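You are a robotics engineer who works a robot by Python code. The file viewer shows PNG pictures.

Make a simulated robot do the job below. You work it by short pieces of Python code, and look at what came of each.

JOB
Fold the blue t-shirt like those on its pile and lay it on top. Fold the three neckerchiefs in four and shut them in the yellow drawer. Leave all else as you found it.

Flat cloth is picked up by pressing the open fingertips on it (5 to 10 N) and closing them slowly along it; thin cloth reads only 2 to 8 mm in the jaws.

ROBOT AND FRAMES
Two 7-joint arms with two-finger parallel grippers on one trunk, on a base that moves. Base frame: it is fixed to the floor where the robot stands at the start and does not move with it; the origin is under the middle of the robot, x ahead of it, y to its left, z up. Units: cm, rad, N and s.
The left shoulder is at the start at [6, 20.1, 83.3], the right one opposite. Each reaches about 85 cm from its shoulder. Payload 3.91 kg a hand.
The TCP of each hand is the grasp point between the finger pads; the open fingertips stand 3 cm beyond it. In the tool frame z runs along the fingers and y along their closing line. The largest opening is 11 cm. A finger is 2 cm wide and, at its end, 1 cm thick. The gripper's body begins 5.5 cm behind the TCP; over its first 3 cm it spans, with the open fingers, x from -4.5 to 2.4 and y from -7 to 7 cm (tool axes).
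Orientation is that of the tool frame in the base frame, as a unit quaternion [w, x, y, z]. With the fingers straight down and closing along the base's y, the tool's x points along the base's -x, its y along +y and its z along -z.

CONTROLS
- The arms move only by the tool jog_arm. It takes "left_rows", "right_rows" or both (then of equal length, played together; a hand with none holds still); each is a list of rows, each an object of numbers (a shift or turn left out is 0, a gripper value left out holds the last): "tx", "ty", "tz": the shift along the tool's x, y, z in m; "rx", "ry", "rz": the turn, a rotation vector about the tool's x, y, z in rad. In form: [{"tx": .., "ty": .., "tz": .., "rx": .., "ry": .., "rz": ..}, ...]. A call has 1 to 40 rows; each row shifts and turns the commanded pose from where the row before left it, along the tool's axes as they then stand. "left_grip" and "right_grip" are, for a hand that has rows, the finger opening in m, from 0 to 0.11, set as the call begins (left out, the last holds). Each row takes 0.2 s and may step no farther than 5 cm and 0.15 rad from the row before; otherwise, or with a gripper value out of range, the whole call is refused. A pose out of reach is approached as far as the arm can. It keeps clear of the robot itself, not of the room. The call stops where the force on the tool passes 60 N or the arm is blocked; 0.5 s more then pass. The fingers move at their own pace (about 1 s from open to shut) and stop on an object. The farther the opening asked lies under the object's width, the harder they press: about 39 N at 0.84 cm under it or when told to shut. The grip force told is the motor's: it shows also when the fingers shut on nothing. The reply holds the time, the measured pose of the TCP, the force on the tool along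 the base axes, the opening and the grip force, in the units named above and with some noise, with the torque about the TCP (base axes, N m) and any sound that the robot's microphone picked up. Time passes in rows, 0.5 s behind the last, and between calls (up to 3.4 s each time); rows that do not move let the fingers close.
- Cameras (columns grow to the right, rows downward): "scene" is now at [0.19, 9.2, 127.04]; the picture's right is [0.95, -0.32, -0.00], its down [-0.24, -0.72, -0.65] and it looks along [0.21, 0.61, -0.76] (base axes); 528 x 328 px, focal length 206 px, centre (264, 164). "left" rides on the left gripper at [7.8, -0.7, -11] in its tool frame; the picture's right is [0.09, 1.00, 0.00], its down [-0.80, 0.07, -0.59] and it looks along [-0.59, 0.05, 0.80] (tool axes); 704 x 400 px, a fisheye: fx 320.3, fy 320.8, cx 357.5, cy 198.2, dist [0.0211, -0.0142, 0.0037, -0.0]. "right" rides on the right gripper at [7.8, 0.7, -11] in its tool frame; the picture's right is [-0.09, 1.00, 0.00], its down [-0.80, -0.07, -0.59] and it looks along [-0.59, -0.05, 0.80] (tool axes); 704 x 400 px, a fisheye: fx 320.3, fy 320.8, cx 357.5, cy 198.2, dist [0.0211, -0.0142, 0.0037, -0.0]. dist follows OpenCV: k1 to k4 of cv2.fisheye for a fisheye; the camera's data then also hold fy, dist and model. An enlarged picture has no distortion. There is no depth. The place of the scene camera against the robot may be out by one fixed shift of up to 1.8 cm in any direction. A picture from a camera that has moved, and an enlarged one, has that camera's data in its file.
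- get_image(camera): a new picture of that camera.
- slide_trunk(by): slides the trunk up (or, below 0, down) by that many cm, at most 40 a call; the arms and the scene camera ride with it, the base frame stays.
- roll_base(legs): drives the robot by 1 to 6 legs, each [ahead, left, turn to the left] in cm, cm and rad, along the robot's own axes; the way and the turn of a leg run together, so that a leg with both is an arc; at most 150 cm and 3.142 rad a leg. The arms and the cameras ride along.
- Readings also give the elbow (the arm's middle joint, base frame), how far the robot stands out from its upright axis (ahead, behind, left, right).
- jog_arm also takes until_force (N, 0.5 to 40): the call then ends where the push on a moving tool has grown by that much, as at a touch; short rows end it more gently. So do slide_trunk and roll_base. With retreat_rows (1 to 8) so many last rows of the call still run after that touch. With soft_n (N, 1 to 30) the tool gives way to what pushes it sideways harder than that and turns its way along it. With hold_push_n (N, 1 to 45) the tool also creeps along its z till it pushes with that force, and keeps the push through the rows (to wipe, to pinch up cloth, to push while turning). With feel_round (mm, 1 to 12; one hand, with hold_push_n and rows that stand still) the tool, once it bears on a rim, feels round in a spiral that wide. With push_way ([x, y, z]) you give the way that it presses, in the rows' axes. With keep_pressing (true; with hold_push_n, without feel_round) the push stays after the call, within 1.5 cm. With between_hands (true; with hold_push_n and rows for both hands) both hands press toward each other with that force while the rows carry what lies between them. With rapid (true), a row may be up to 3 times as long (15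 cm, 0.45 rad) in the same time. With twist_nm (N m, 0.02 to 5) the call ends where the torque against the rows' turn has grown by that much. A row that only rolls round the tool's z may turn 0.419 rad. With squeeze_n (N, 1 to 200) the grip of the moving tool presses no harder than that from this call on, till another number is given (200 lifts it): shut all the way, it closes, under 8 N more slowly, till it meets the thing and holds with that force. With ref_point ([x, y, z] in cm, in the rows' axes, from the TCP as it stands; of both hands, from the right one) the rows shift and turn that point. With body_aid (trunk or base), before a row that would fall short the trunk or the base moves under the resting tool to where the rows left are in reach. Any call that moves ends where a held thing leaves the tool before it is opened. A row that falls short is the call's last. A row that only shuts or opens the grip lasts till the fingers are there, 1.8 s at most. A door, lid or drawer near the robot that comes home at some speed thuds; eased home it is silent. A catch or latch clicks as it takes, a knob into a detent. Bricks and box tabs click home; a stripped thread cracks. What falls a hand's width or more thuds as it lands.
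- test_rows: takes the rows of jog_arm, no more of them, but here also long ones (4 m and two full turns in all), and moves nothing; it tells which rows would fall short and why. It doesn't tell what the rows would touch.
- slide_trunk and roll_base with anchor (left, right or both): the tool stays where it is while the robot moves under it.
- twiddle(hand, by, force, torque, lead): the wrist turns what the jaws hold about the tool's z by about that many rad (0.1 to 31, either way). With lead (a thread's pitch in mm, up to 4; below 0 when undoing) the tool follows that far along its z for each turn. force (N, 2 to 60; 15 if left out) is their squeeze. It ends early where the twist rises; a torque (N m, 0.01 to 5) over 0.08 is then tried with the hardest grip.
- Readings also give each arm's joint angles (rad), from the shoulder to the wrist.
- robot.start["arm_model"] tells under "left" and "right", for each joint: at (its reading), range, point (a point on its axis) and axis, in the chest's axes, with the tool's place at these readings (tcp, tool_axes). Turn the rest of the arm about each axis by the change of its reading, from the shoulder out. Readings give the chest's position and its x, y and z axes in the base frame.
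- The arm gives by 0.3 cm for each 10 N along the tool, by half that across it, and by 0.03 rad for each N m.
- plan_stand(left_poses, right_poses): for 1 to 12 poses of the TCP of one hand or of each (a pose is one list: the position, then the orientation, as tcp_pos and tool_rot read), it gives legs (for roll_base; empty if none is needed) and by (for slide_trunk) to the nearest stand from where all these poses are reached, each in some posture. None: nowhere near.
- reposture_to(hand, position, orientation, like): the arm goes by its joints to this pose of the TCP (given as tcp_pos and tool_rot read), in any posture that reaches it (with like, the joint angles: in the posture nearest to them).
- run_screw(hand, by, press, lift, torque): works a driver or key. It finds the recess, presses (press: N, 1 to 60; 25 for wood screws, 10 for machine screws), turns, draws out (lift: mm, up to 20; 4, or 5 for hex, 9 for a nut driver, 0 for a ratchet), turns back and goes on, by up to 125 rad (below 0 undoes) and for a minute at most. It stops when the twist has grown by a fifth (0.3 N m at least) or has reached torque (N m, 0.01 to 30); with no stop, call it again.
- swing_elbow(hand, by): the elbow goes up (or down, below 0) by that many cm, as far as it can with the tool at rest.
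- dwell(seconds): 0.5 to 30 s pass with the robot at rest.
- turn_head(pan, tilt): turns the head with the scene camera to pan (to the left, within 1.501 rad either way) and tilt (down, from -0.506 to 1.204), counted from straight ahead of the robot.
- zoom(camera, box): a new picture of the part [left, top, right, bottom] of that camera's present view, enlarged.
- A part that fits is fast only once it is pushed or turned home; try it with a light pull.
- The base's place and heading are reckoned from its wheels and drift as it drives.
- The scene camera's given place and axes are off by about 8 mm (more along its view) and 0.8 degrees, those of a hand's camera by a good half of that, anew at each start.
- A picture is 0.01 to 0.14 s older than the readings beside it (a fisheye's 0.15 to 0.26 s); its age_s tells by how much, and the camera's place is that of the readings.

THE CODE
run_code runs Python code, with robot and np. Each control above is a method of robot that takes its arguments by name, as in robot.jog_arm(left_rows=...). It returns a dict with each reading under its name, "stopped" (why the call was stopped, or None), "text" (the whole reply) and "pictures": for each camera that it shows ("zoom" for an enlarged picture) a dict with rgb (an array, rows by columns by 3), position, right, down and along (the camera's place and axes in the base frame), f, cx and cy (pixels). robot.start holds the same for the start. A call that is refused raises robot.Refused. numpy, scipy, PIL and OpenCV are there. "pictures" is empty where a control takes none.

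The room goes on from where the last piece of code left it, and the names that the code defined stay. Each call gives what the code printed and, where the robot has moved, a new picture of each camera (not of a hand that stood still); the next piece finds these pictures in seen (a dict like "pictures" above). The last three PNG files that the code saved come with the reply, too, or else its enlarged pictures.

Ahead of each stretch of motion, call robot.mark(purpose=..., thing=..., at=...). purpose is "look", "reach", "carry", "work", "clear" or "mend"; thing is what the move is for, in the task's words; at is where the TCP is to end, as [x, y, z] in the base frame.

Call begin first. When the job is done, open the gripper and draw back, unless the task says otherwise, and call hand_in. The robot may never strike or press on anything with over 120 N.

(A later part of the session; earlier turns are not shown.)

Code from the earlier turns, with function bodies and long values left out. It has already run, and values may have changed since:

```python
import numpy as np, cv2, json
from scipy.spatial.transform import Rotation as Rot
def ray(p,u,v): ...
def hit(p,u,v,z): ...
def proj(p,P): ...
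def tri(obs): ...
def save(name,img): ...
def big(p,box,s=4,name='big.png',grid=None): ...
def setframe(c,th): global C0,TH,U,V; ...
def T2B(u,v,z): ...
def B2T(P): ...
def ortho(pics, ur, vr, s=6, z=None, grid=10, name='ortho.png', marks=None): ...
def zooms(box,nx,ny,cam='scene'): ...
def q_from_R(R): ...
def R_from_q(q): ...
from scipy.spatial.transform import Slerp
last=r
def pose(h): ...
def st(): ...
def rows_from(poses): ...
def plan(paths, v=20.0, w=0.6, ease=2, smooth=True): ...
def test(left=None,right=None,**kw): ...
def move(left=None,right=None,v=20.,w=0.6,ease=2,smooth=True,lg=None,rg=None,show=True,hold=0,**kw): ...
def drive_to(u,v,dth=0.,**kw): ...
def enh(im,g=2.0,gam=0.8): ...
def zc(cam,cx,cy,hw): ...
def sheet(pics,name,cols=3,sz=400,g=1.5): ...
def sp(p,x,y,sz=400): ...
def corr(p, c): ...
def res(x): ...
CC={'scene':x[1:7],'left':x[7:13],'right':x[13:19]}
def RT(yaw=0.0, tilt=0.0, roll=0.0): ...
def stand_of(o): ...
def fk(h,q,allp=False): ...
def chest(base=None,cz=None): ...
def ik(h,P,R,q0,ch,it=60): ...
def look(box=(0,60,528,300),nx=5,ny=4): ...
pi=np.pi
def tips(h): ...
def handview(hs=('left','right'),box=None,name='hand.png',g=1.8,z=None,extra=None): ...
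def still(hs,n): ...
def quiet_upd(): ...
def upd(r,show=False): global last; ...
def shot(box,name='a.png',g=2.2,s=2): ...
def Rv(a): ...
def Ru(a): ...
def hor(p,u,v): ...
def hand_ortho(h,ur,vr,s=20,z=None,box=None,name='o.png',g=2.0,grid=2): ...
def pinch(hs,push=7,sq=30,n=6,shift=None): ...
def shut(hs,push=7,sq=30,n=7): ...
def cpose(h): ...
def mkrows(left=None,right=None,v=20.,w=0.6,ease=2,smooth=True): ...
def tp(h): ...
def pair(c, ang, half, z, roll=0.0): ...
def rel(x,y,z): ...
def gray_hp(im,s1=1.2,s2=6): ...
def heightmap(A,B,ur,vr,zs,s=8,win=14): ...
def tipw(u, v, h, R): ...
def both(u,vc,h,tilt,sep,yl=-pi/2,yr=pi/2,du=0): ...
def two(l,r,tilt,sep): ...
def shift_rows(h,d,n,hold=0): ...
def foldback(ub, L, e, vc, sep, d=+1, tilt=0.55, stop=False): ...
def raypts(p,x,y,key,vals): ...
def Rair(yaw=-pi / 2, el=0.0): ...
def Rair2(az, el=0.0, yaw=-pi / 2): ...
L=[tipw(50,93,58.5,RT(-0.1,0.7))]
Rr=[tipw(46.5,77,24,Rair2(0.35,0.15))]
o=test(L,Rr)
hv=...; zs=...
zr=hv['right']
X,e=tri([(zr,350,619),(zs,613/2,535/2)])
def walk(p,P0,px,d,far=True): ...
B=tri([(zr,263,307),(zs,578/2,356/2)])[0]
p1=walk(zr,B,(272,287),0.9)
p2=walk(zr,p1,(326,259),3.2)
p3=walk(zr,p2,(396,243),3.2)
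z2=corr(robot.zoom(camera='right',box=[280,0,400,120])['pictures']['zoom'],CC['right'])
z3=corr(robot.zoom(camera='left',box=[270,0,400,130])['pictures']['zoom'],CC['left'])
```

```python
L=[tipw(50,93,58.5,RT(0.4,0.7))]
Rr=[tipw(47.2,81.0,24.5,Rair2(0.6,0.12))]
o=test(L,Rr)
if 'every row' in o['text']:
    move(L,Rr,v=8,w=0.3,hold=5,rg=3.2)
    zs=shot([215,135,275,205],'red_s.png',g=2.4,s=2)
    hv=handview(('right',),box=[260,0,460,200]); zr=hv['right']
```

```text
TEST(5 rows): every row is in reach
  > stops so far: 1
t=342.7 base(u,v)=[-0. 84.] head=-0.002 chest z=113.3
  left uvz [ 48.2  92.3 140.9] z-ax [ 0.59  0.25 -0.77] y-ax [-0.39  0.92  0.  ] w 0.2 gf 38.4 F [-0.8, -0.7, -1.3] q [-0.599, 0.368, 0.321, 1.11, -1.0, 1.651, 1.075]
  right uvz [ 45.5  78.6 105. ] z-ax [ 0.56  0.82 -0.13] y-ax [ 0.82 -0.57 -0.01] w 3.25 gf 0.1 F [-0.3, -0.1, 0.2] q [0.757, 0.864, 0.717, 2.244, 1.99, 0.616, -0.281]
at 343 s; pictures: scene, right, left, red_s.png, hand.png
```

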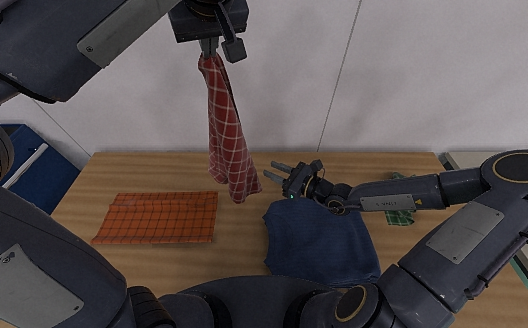

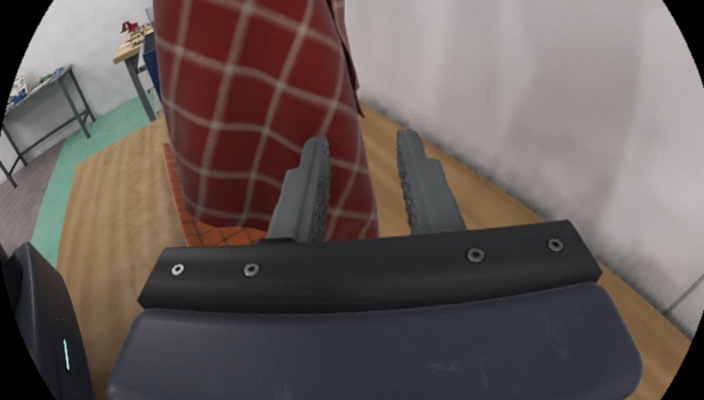

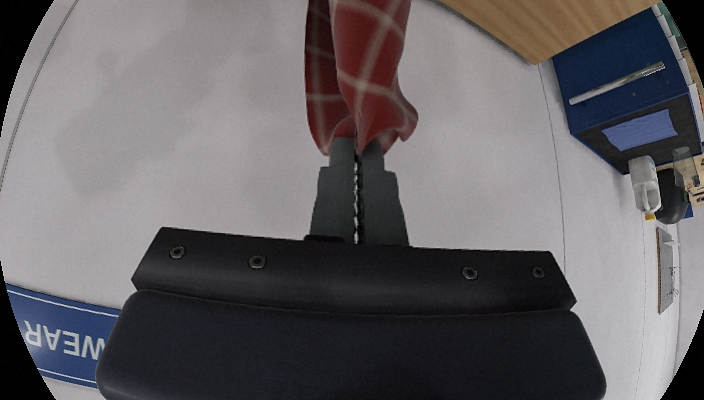

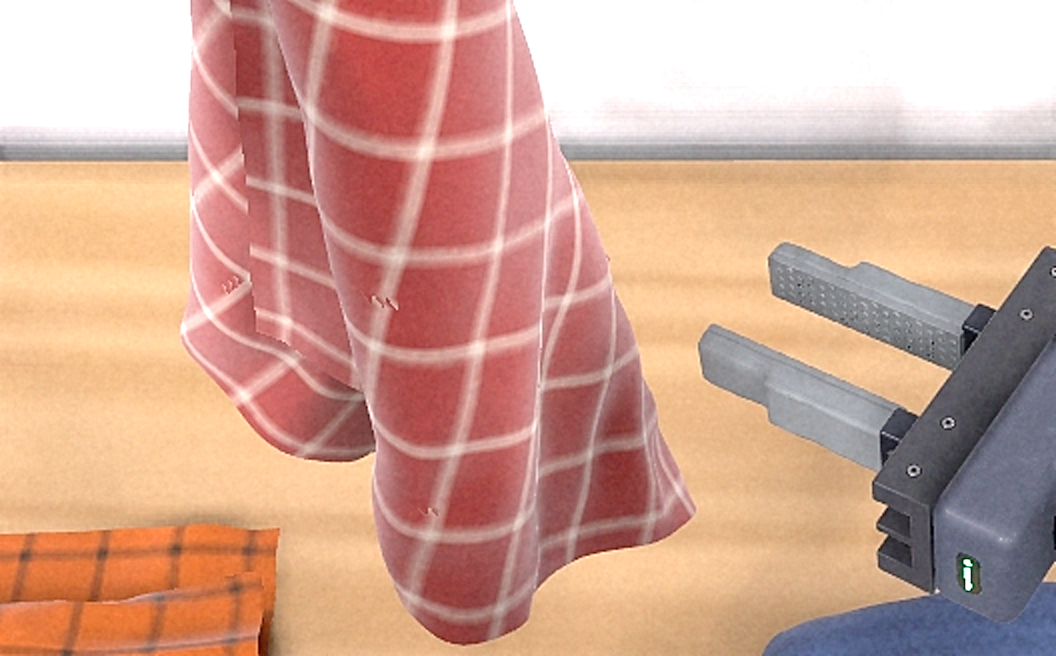

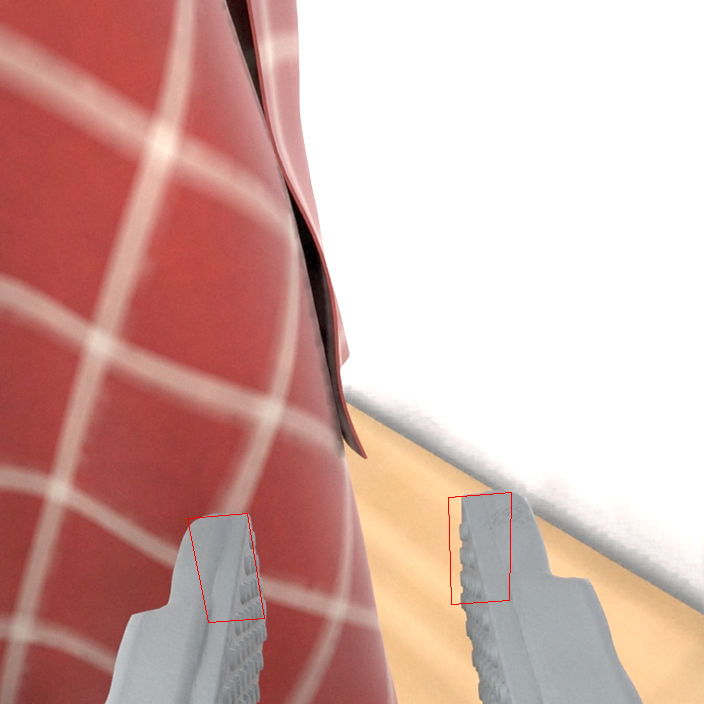

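```python
Rr=[tipw(48.6,83.5,45,Rair2(0.3,0.1))]
o=test(None,Rr)
if 'every row' in o['text']:
    move(None,Rr,v=18,hold=1)
    zs=shot([185,45,285,125],'red_s.png',g=2.4,s=2)
    hv=handview(('right',),box=[260,0,460,200]); zr=hv['right']
    zl=corr(robot.zoom(camera='left',box=[240,0,440,200])['pictures']['zoom'],CC['left']); save('l1.png',enh(zl['rgb'],2.0))
```

```text
TEST(6 rows): every row is in reach
  > stops so far: 1
t=345.3 base(u,v)=[-0. 84.] head=-0.002 chest z=113.3
  left uvz [ 48.2  92.2 140.9] z-ax [ 0.59  0.25 -0.77] y-ax [-0.39  0.92  0.  ] w 0.2 gf 39.3 F [-1.1, -0.5, -0.9] q [-0.599, 0.368, 0.321, 1.114, -0.998, 1.649, 1.079]
  right uvz [ 47.6  80.6 125.4] z-ax [ 0.29  0.95 -0.1 ] y-ax [ 0.96 -0.29  0.  ] w 3.25 gf 0.1 F [-0.2, -0.2, 0.0] q [0.66, 0.422, 0.908, 1.894, 1.133, 0.726, 1.093]
at 345 s; pictures: scene, right, red_s.png, hand.png, l1.png
```

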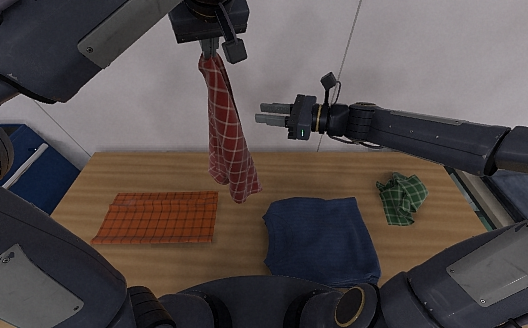

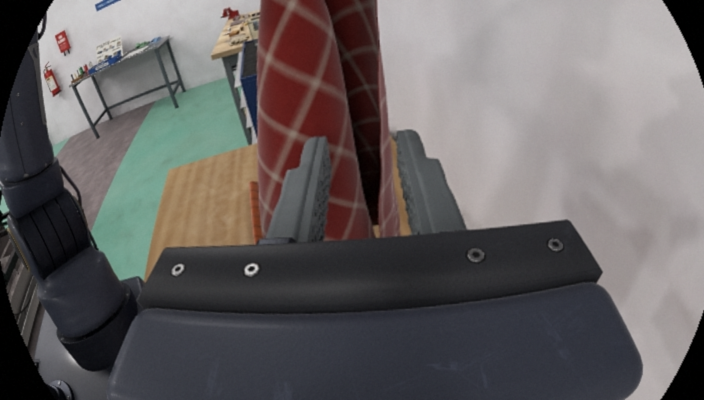

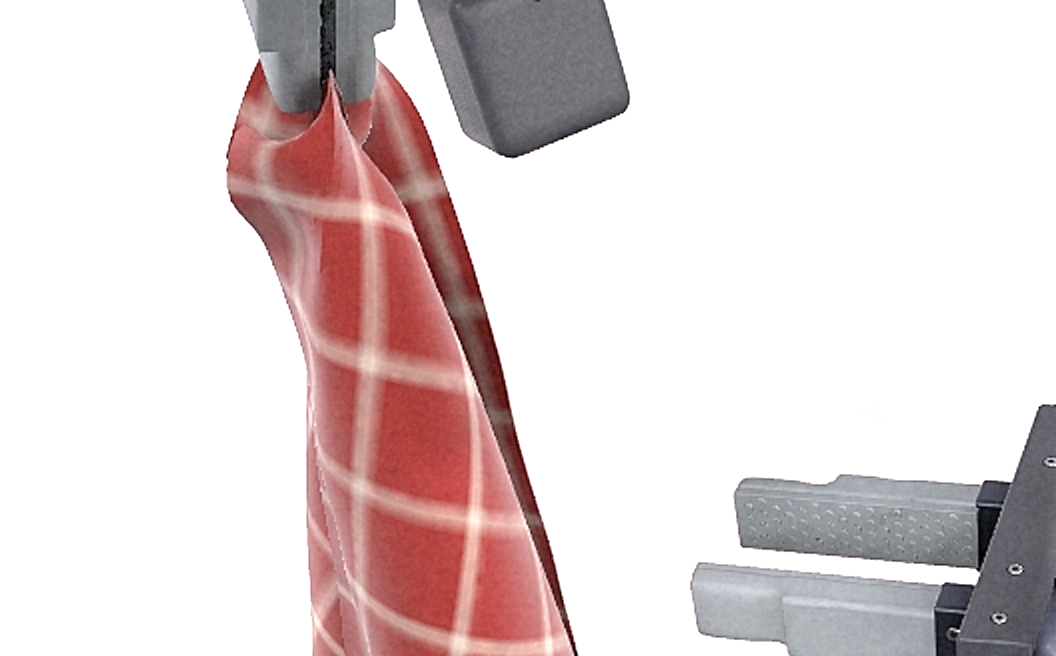

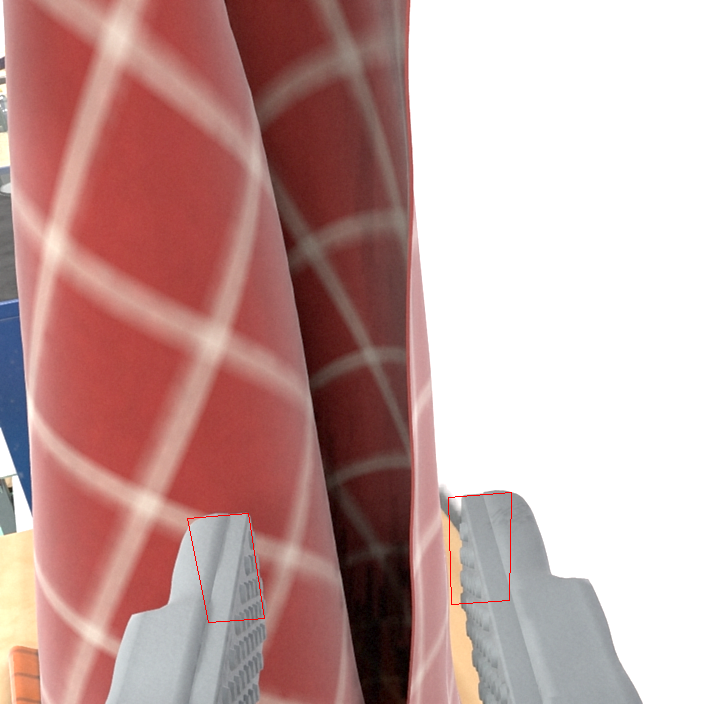

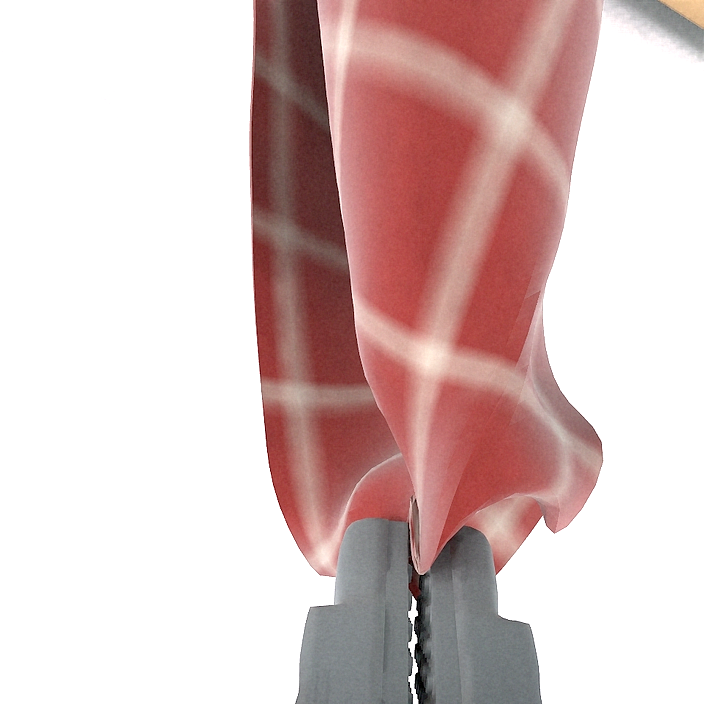

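```python
def curve_tri(p,ptsA,q,ptsB):
    # for points of curve A, find the best point on polyline B
    ptsB=np.array(ptsB,float); t=np.linspace(0,len(ptsB)-1,200); PB=np.stack([np.interp(t,np.arange(len(ptsB)),ptsB[:,k]) for k in (0,1)],1)
    out=[]
    for a in ptsA:
        r=[tri([(p,*a),(q,*b)]) for b in PB]; i=int(np.argmin([x[1][0] for x in r])); out.append((B2T(r[i][0]),r[i][1][0]))
    return out
E=curve_tri(zs,[(480/2,305/2),(512/2,415/2),(543/2,522/2),(575/2,640/2)],zr,[(409,0),(411,120),(413,215),(408,300),(409,420),(412,560),(410,700)])
for x,e in E: print('edge',x.round(1),round(e,2),proj(zr,T2B(*x)).round(0))
for z in (126,124,122,120):
    # belly silhouette at the edge's depth
    pass
P,R=pose('right'); print(B2T(P+3*R[:,2]))
for px in [(228,20),(262,150),(290,270),(312,395),(345,620)]:
    print('belly',raypts(zr,*px,'v',[89.5,91]))
```

```text
edge [ 52.5  90.8 130.4] 0.01 [410.  84.]
edge [ 52.2  90.2 127.1] 0.01 [409. 276.]
edge [ 51.8  89.6 123.5] 0.01 [409. 447.]
edge [ 51.4  89.  119. ] 0.0 [411. 620.]
[ 48.5162982   83.49117418 125.11135022]
belly [array([ 48.9,  89.5, 132. ]), array([ 49.2,  91. , 131.8])]
belly [array([ 49.2,  89.5, 130. ]), array([ 49.5,  91. , 129.7])]
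belly [array([ 49.4,  89.5, 127.9]), array([ 49.8,  91. , 127.4])]
belly [array([ 49.6,  89.5, 125.3]), array([ 50. ,  91. , 124.6])]
belly [array([ 49.8,  89.5, 119.1]), array([ 50.2,  91. , 117.9])]
at 345 s; pictures: none, as the robot has not moved
```

```python
az=0.3; d=np.array([np.sin(az),np.cos(az)]); n=np.array([np.cos(az),-np.sin(az)])
E0=np.array([52.0,89.9])
Rr=[tipw(*(E0-2.5*d+0.1*n),45,Rair2(az,0.1)),tipw(*(E0+2.5*d+0.1*n),44.7,Rair2(az,0.1))]
move(None,Rr,v=6,hold=1,rg=1.6)
hv=handview(('right',),box=[260,30,460,230]); zr=hv['right']
```

```text
> stops so far: 1
t=348.9 base(u,v)=[-0. 84.] head=-0.002 chest z=113.3
  left uvz [ 48.2  92.3 140.9] z-ax [ 0.59  0.25 -0.77] y-ax [-0.39  0.92  0.  ] w 0.2 gf 39.0 F [-0.8, -0.6, -1.0] q [-0.599, 0.368, 0.321, 1.114, -0.998, 1.649, 1.077]
  right uvz [ 51.9  89.3 125.2] z-ax [ 0.3   0.95 -0.1 ] y-ax [ 0.96 -0.3   0.  ] w 1.57 gf 0.1 F [0.0, -0.4, 0.1] q [0.354, 0.641, 0.855, 1.728, 1.1, 0.489, 1.114]
at 349 s; pictures: scene, right, hand.png
```

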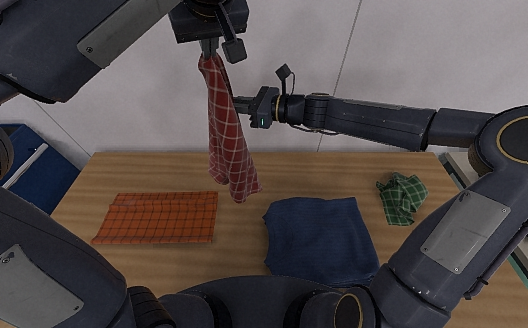

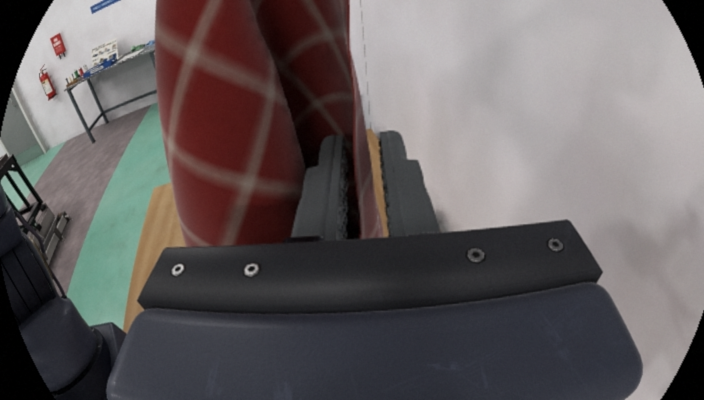

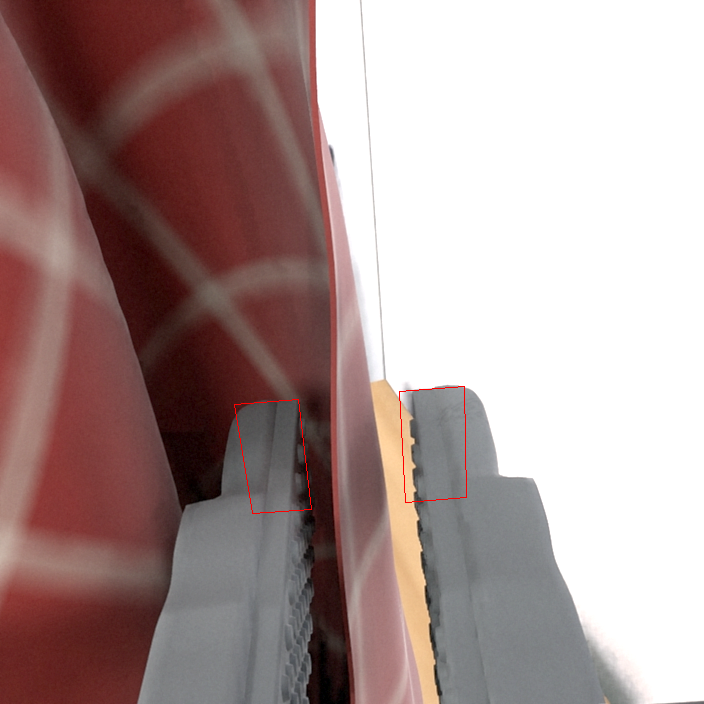

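```python
def ew(E,z,az,dep,out):
    d=np.array([np.sin(az),np.cos(az)]); n=np.array([np.cos(az),-np.sin(az)])
    return tipw(*(np.array(E)+dep*d+out*n),z-80.1,Rair2(az,0.1))
Rr=[ew((51.4,89.0),119,0.33,3.0,1.2),ew((50.9,87.5),111.5,0.36,3.2,2.2),ew((50.5,86.0),105.3,0.38,3.0,2.8)]
o=test(None,Rr)
move(None,Rr,v=8,hold=2)
hv=handview(('right',),box=[260,30,460,230]); zr=hv['right']
zs=shot([220,130,290,190],'red_s.png',g=2.4,s=2)
```

```text
TEST(6 rows): every row is in reach
  > stops so far: 1
t=352.5 base(u,v)=[-0. 84.] head=-0.002 chest z=113.3
  left uvz [ 48.2  92.3 140.9] z-ax [ 0.59  0.25 -0.77] y-ax [-0.39  0.92  0.  ] w 0.2 gf 38.9 F [-1.1, -0.5, -1.0] q [-0.599, 0.368, 0.321, 1.114, -1.0, 1.649, 1.077]
  right uvz [ 53.2  85.1 105.5] z-ax [ 0.37  0.92 -0.1 ] y-ax [ 0.93 -0.37 -0.  ] w 1.57 gf 0.0 F [-0.1, -0.3, 0.4] q [0.667, 1.161, 0.934, 1.833, 1.173, 0.332, 0.452]
at 353 s; pictures: scene, right, hand.png, red_s.png
```

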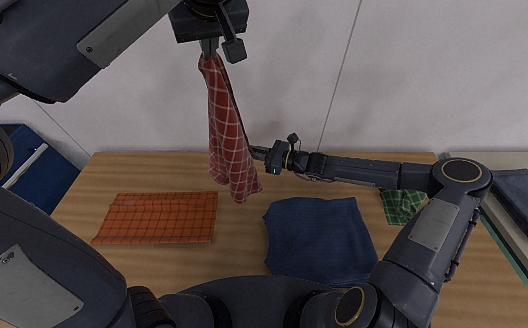

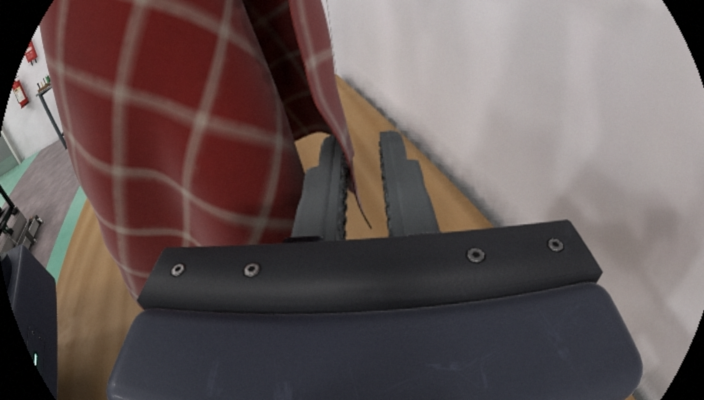

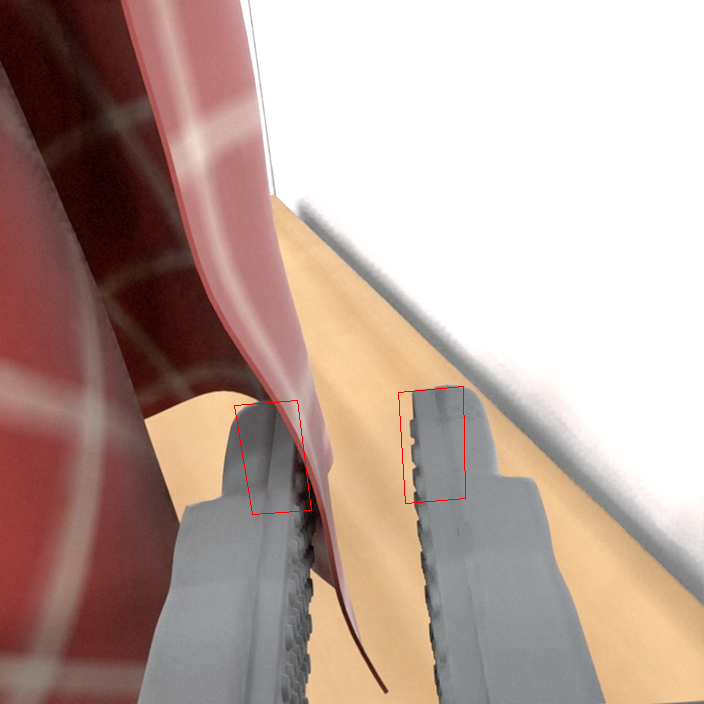

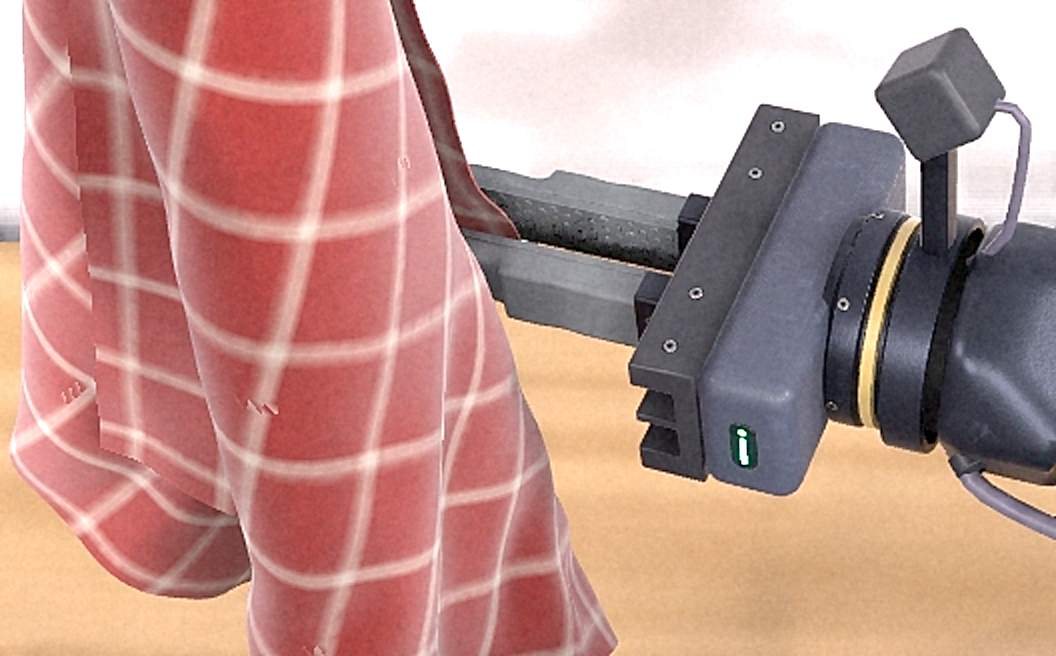

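```python
def raytool(h,p,px,xs):
    P,R=pose(h); o=R.T@(np.array(p['position'])-P); d=R.T@ray(p,*px)
    return [(o+d*(x-o[0])/d[0]).round(2) for x in xs]
print('tip',raytool('right',zr,(387,692),[-1,-1.5,-2,-2.5,-3]))
print('edge at finger top',raytool('right',zr,(310,470),[1,0.5]))
print('bottom edge far',raytool('right',zr,(312,568),[-1.5,-2,-2.5]))
P,R=pose('right')
E=curve_tri(zs,[(520/2,238/2),(500/2,212/2),(472/2,175/2)],zr,[(180,230),(215,310),(270,395),(310,470),(330,540),(345,620),(387,692)])
for x,e in E: print((R.T@(T2B(*x)-P)).round(2),round(e,2))
```

```text
tip [array([-1.  ,  0.32, -1.65]), array([-1.5 ,  0.31, -1.09]), array([-2.  ,  0.3 , -0.54]), array([-2.5 ,  0.29,  0.01]), array([-3.  ,  0.28,  0.57])]
edge at finger top [array([ 1.  , -0.53,  0.74]), array([ 0.5 , -0.6 ,  1.65])]
bottom edge far [array([-1.5 , -0.8 ,  2.01]), array([-2.  , -0.87,  2.73]), array([-2.5 , -0.94,  3.45])]
[-0.17 -0.35  0.67] 0.0
[ 1.13 -0.64  1.02] 0.0
[ 3.55 -1.61  1.14] 0.0
at 353 s; pictures: none, as the robot has not moved
```

```python
P,R=pose('right')
move(None,[(P+R@np.array([-1.0,-0.15,-0.1]),R)],v=4,show=False)
upd(robot.jog_arm(**still(['right'],4),right_grip=0.0,squeeze_n=30),show=True)
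hv=handview(('right',),box=[260,30,460,230]); zr=hv['right']
```

```text
> stops so far: 1
  > stops so far: 1
t=355.5 base(u,v)=[-0. 84.] head=-0.002 chest z=113.3
  left uvz [ 48.2  92.2 140.9] z-ax [ 0.59  0.25 -0.77] y-ax [-0.39  0.92  0.  ] w 0.2 gf 39.2 F [-1.1, -0.3, -1.4] q [-0.599, 0.368, 0.321, 1.114, -1.0, 1.649, 1.077]
  right uvz [ 53.   85.  104.5] z-ax [ 0.37  0.92 -0.09] y-ax [ 0.93 -0.37  0.  ] w 0.17 gf 38.9 F [-0.3, -0.2, 0.3] q [0.681, 1.19, 0.932, 1.834, 1.168, 0.332, 0.421]
at 356 s; pictures: scene, right, hand.png
```

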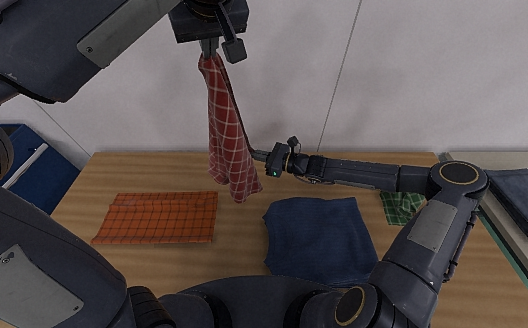

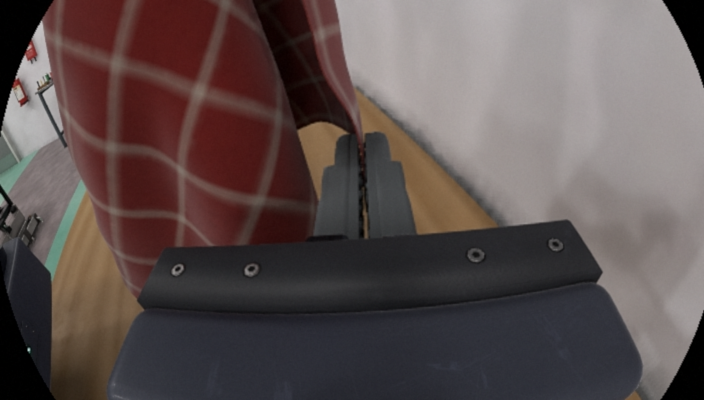

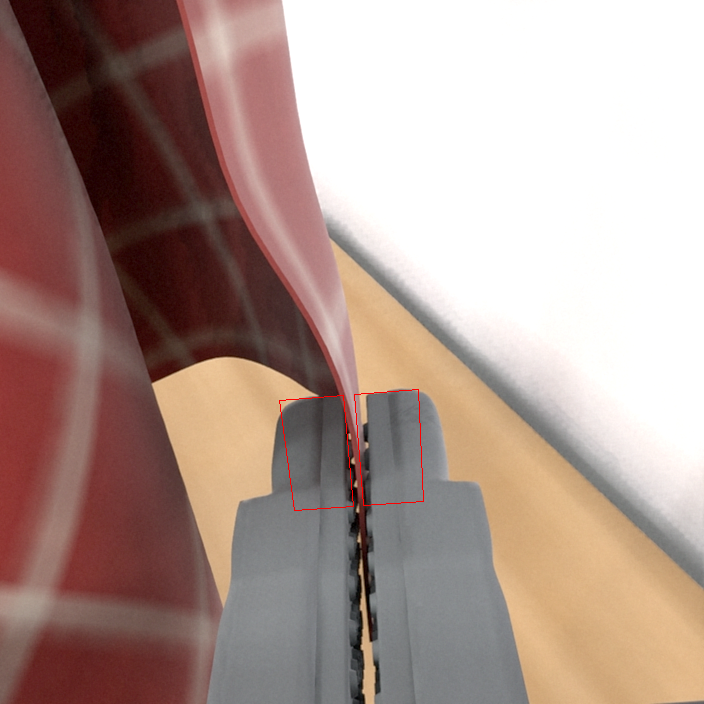

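```python
Rf=Rv(0.6)@RT(-pi/2); sl=Slerp([0,1],Rot.from_matrix([pose('right')[1],Rf]))
L=[];Rr=[]
for f,ph,Ap,du,yw,tl in [(0.3,35,(49,103,138.5),3,0.25,0.7),(0.62,60,(47.5,113,137.5),1.5,0.1,0.68),(1,90,(45,122,131),0,0,0.6)]:
    ph=np.radians(ph); r=33.5
    L.append(tipw(Ap[0],Ap[1],Ap[2]-80.1,RT(yw,tl))); Rr.append(tipw(Ap[0]+du,Ap[1]-r*np.sin(ph),Ap[2]-80.1-r*np.cos(ph),sl(f).as_matrix()))
robot.mark(purpose='work',thing='red neckerchief',at=Rr[-1][0].tolist())
o=test(L,Rr)
if 'every row' in o['text']:
    move(L,Rr,v=14,w=0.5,hold=4)
    zs=shot([60,60,290,250],'red_s.png',g=2.4,s=2)
```

```text
TEST(13 rows): every row is in reach
  > stops so far: 1
t=360.6 base(u,v)=[-0. 84.] head=-0.002 chest z=113.3
  left uvz [ 43.3 122.  133.5] z-ax [ 0.57 -0.   -0.82] y-ax [-0.  1. -0.] w 0.2 gf 39.0 F [-1.1, -1.2, -0.9] q [-0.056, -0.14, -0.169, 1.47, -0.257, 1.162, -0.208]
  right uvz [ 43.3  88.7 133.5] z-ax [ 0.56 -0.   -0.83] y-ax [0.83 0.01 0.56] w 0.17 gf 39.2 F [0.1, -0.4, 0.1] q [-1.031, 0.398, -0.113, 1.326, -0.649, 1.339, 2.515]
at 361 s; pictures: scene, right, left, red_s.png
```

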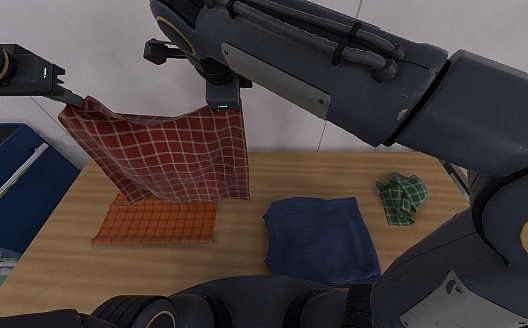

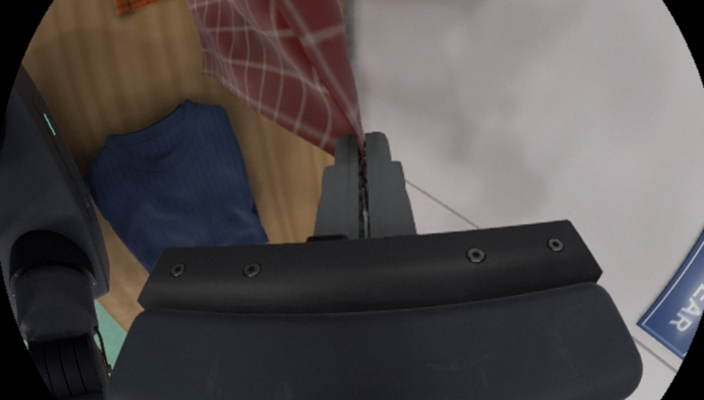

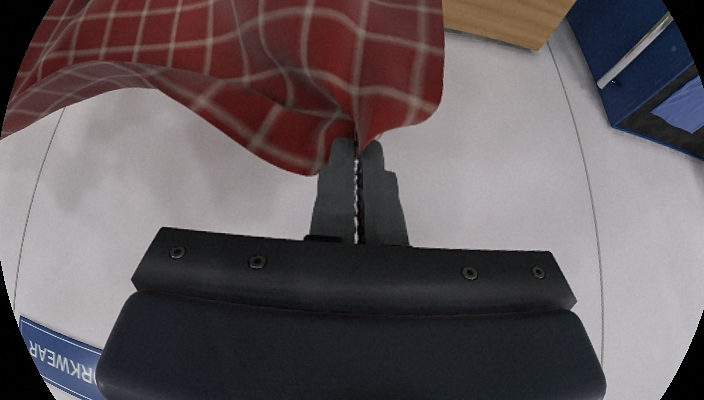

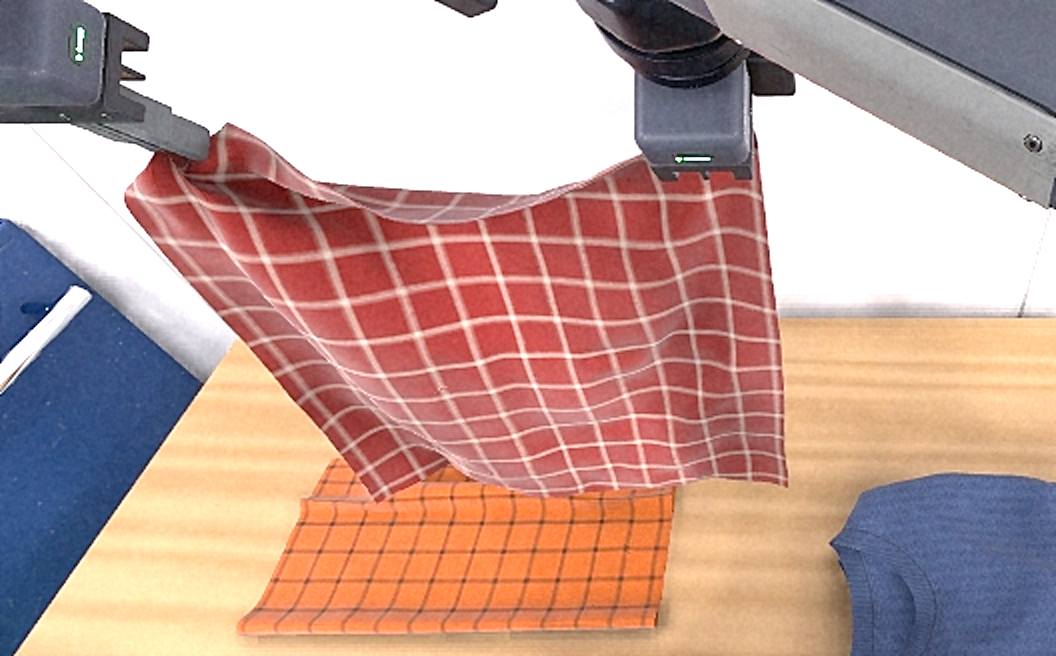

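```python
print(last['left_wrist_force'],last['right_wrist_force'])
L=[tipw(45,123.6,50.9,RT(0,0.6))]; Rr=[tipw(45,87.2,50.9,Rf)]
move(L,Rr,v=3,hold=4)
zs=shot([50,60,280,250],'red_s.png',g=2.4,s=2)
```

```text
[-1.1, -1.2, -0.9] [0.1, -0.4, 0.1]
  > stops so far: 1
t=363.1 base(u,v)=[-0. 84.] head=-0.002 chest z=113.3
  left uvz [ 43.3 123.5 133.4] z-ax [ 0.57 -0.   -0.82] y-ax [ 0.  1. -0.] w 0.2 gf 39.0 F [-0.2, -2.8, -0.8] q [-0.042, -0.131, -0.204, 1.445, -0.225, 1.168, -0.264]
  right uvz [ 43.3  87.2 133.4] z-ax [ 0.56 -0.   -0.83] y-ax [0.83 0.   0.56] w 0.17 gf 38.7 F [-0.7, 2.0, 0.0] q [-1.018, 0.363, -0.119, 1.363, -0.649, 1.325, 2.501]
at 364 s; pictures: scene, right, left, red_s.png
```

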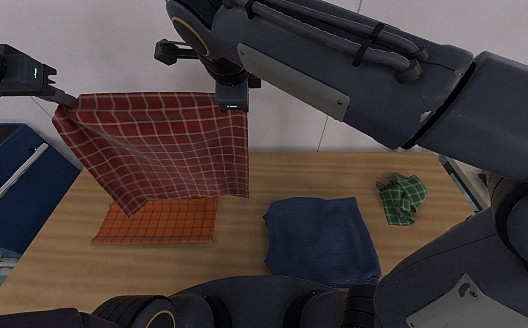

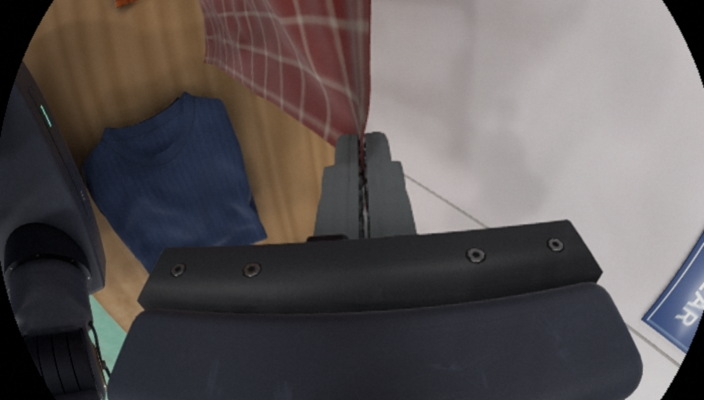

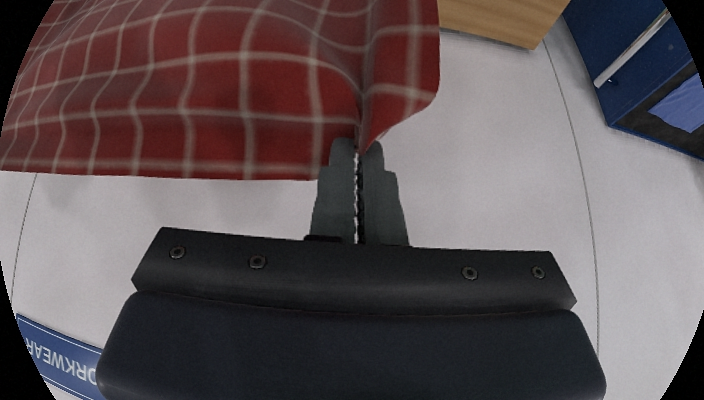

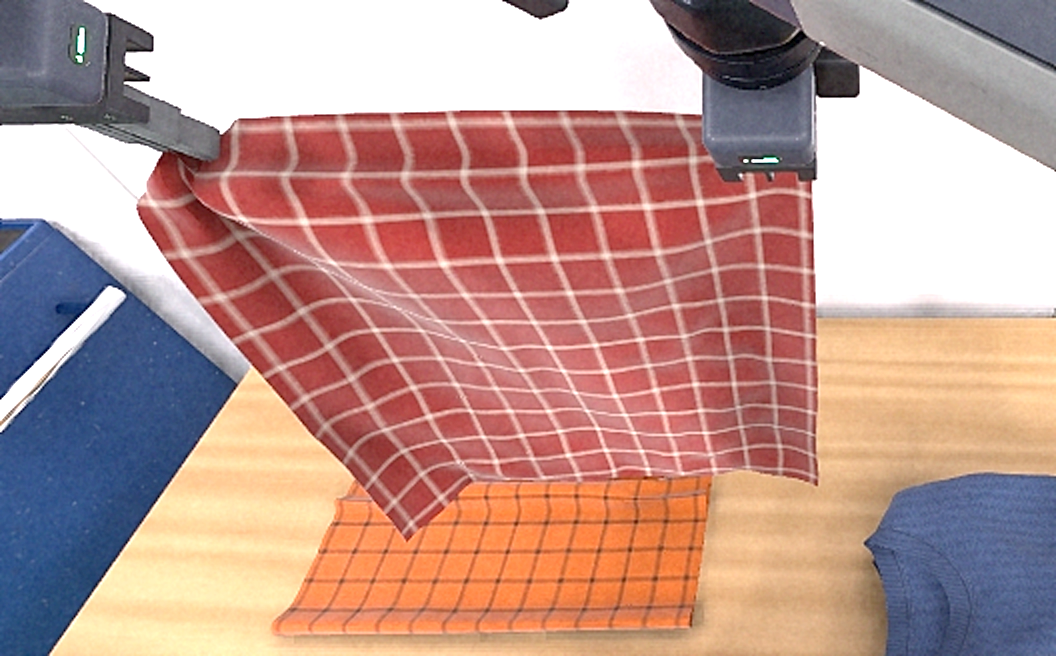

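```python
L=[tipw(45,123.4,50.9,RT(0,1.15))]; Rr=[tipw(45,87.35,50.9,Rf)]
robot.mark(purpose='carry',thing='red neckerchief',at=T2B(27,122.4,128).tolist())
o=test(L,Rr)
if 'every row' in o['text']:
    move(L,Rr,v=10,w=0.5,show=False)
    drive_to(-17,105.4,anchor='both')
    zs=shot([150,50,380,240],'red_s.png',g=2.4,s=2)
```

```text
TEST(5 rows): every row is in reach
  > stops so far: 1
leg [-1.7013e+01  2.1365e+01  2.0000e-03]
  > stops so far: 1
t=372.8 base(u,v)=[-16.8 104.8] head=0.009 chest z=113.3
  left uvz [ 41.9 123.4 132.3] z-ax [ 0.91  0.01 -0.41] y-ax [-0.01  1.    0.  ] w 0.2 gf 39.4 F [-2.0, -2.9, -1.9] q [0.302, 0.234, 0.757, 1.663, -1.429, 0.614, 1.091]
  right uvz [ 43.2  87.2 133.5] z-ax [ 0.57  0.01 -0.82] y-ax [0.82 0.   0.57] w 0.17 gf 39.0 F [-0.4, 0.5, -0.1] q [-0.456, 0.417, -0.215, 1.051, -0.387, 1.175, 1.805]
at 373 s; pictures: scene, left, red_s.png
```

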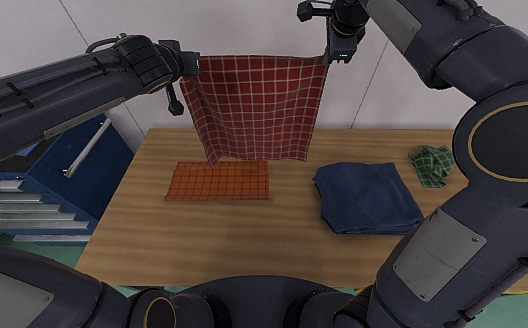

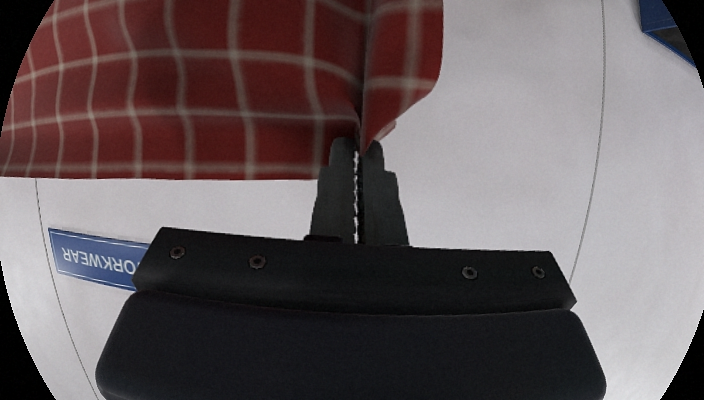

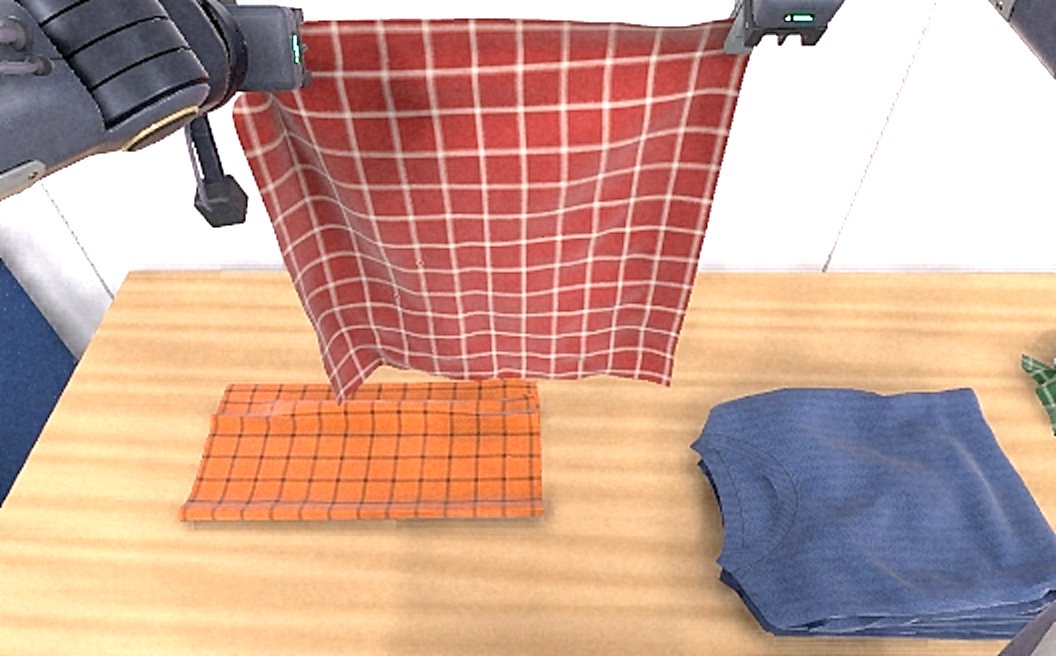

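```python
drive_to(-34,122.2,dth=0.0)
zs=shot([150,50,380,240],'red_s.png',g=2.4,s=2)
pics=look(box=(100,40,430,290),nx=3,ny=3)
ortho(pics,(0,60),(90,160),s=12,name='all.png',grid=5)
for h in ('left','right'):
    P,R=pose(h); print(h,B2T(P+3*R[:,2]).round(1))
```

```text
leg [-1.7080e+01  1.7451e+01 -9.0000e-03]
  > stops so far: 1
t=375.3 base(u,v)=[-35.3 122.4] head=0.001 chest z=113.3
  left uvz [ 24.1 140.2 132.3] z-ax [ 0.91 -0.   -0.41] y-ax [0. 1. 0.] w 0.2 gf 39.2 F [-1.9, -2.8, -1.8] q [0.304, 0.234, 0.757, 1.665, -1.428, 0.614, 1.091]
  right uvz [ 24.9 104.  133.5] z-ax [ 0.57 -0.   -0.82] y-ax [ 0.82 -0.01  0.57] w 0.17 gf 38.4 F [-0.6, 1.0, -0.2] q [-0.457, 0.417, -0.215, 1.052, -0.389, 1.175, 1.806]
left [ 26.8 140.2 131.1]
right [ 26.6 104.  131.1]
at 379 s; pictures: scene, right, left, red_s.png, all.png
```

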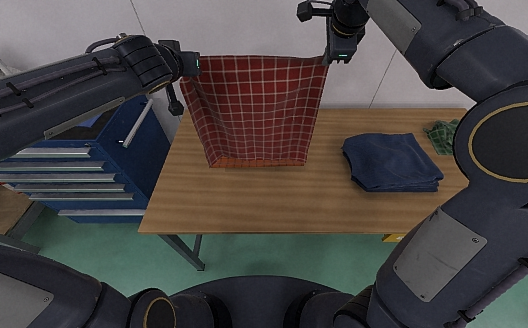

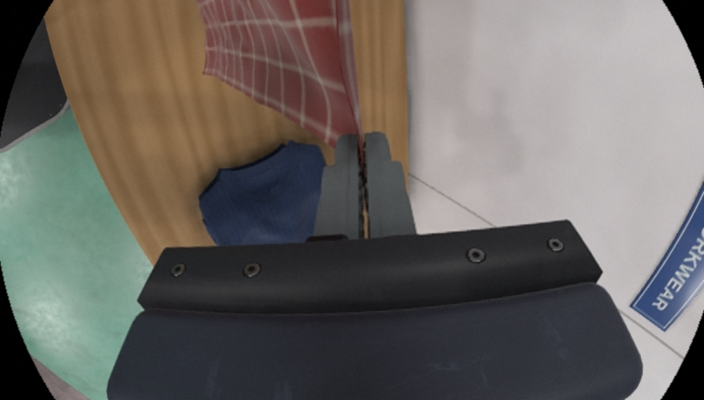

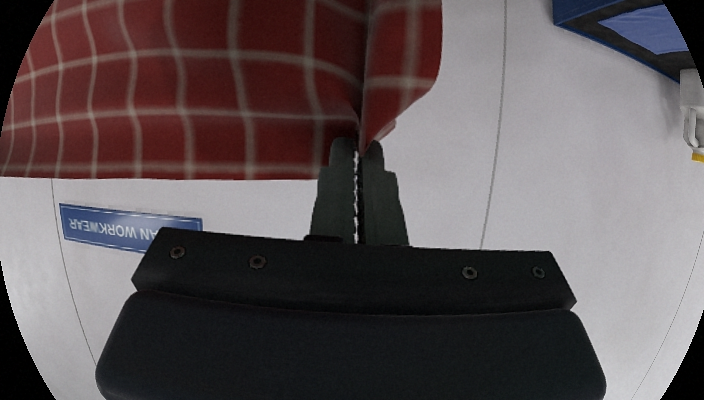

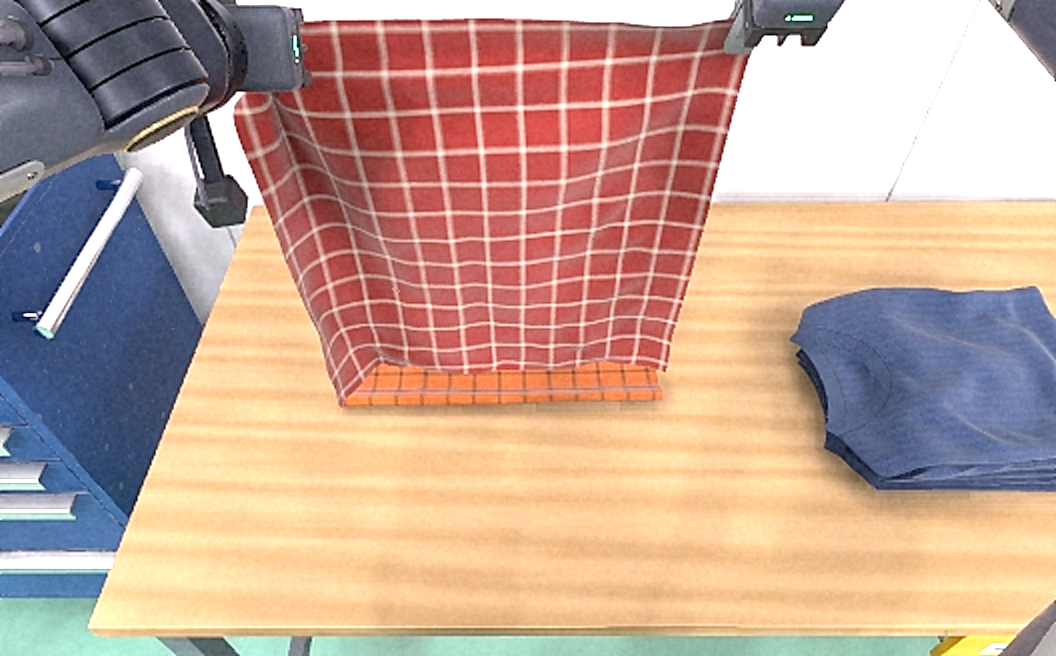

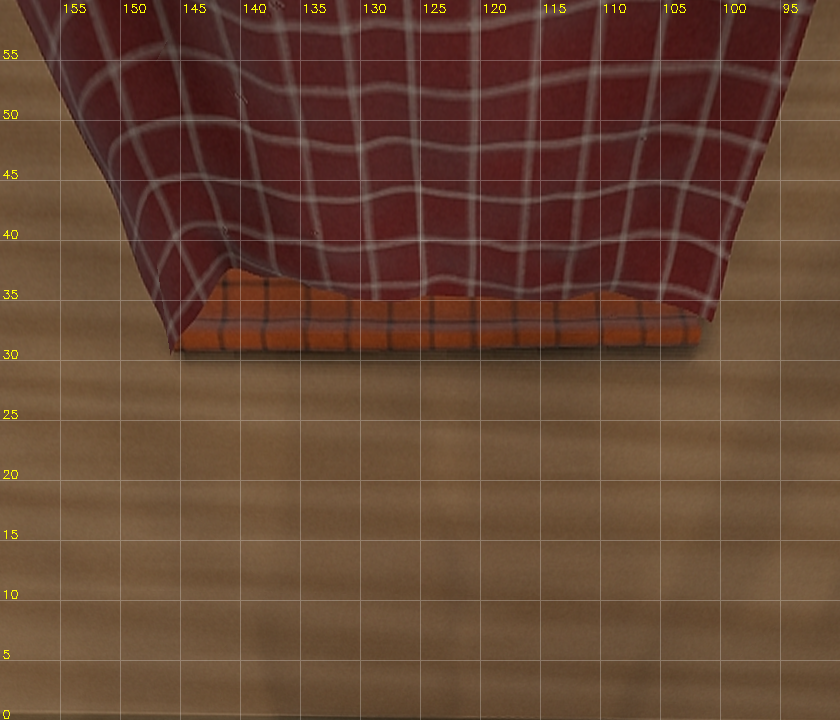

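```python
zr=corr(robot.zoom(camera='right',box=[170,0,400,180])['pictures']['zoom'],CC['right']); save('r1.png',enh(zr['rgb'],1.8))
print(raypts(zs,520/2,370/2,'u',[26,27,28]), raypts(zs,668/2,371/2,'u',[25,26,27]),raypts(zs,341/2,408/2,'z',[90,91,92]))
print([raypts(zs,x/2,68/2,'u',[27])[0] for x in (337,428,520,610,652)])
vL,vR=140.1,104.1
def LR(u,h,tl,tr,dl=(0,0),dr=(0,0)):
    return tipw(u+dl[0],vL,h+dl[1],RT(0,tl)),tipw(u+dr[0],vR,h+dr[1],Rv(tr)@RT(-pi/2))
W=[LR(27.5,43,1.05,0.6),LR(25,38.5,0.95,0.6),LR(17,33.5,0.75,0.55),LR(8,26.5,0.5,0.45),LR(0,19.5,0.25,0.3),LR(-5,14,0.05,0.15)]
o=test([w[0] for w in W],[w[1] for w in W])
```

```text
[array([ 26. , 121.3,  92.8]), array([ 27. , 121.3,  91.6]), array([ 28. , 121.2,  90.4])] [array([ 25. , 104.1,  93.5]), array([ 26. , 103.8,  92.3]), array([ 27. , 103.5,  91.1])] [array([ 22.8, 142.3,  90. ]), array([ 22.1, 142. ,  91. ]), array([ 21.3, 141.6,  92. ])]
[array([ 27. , 135.4, 128.5]), array([ 27. , 128.3, 128.4]), array([ 27. , 121.1, 128.4]), array([ 27. , 114. , 128.3]), array([ 27. , 110.6, 128.3])]
TEST(13 rows): every row is in reach
at 379 s; pictures: scene, r1.png
```

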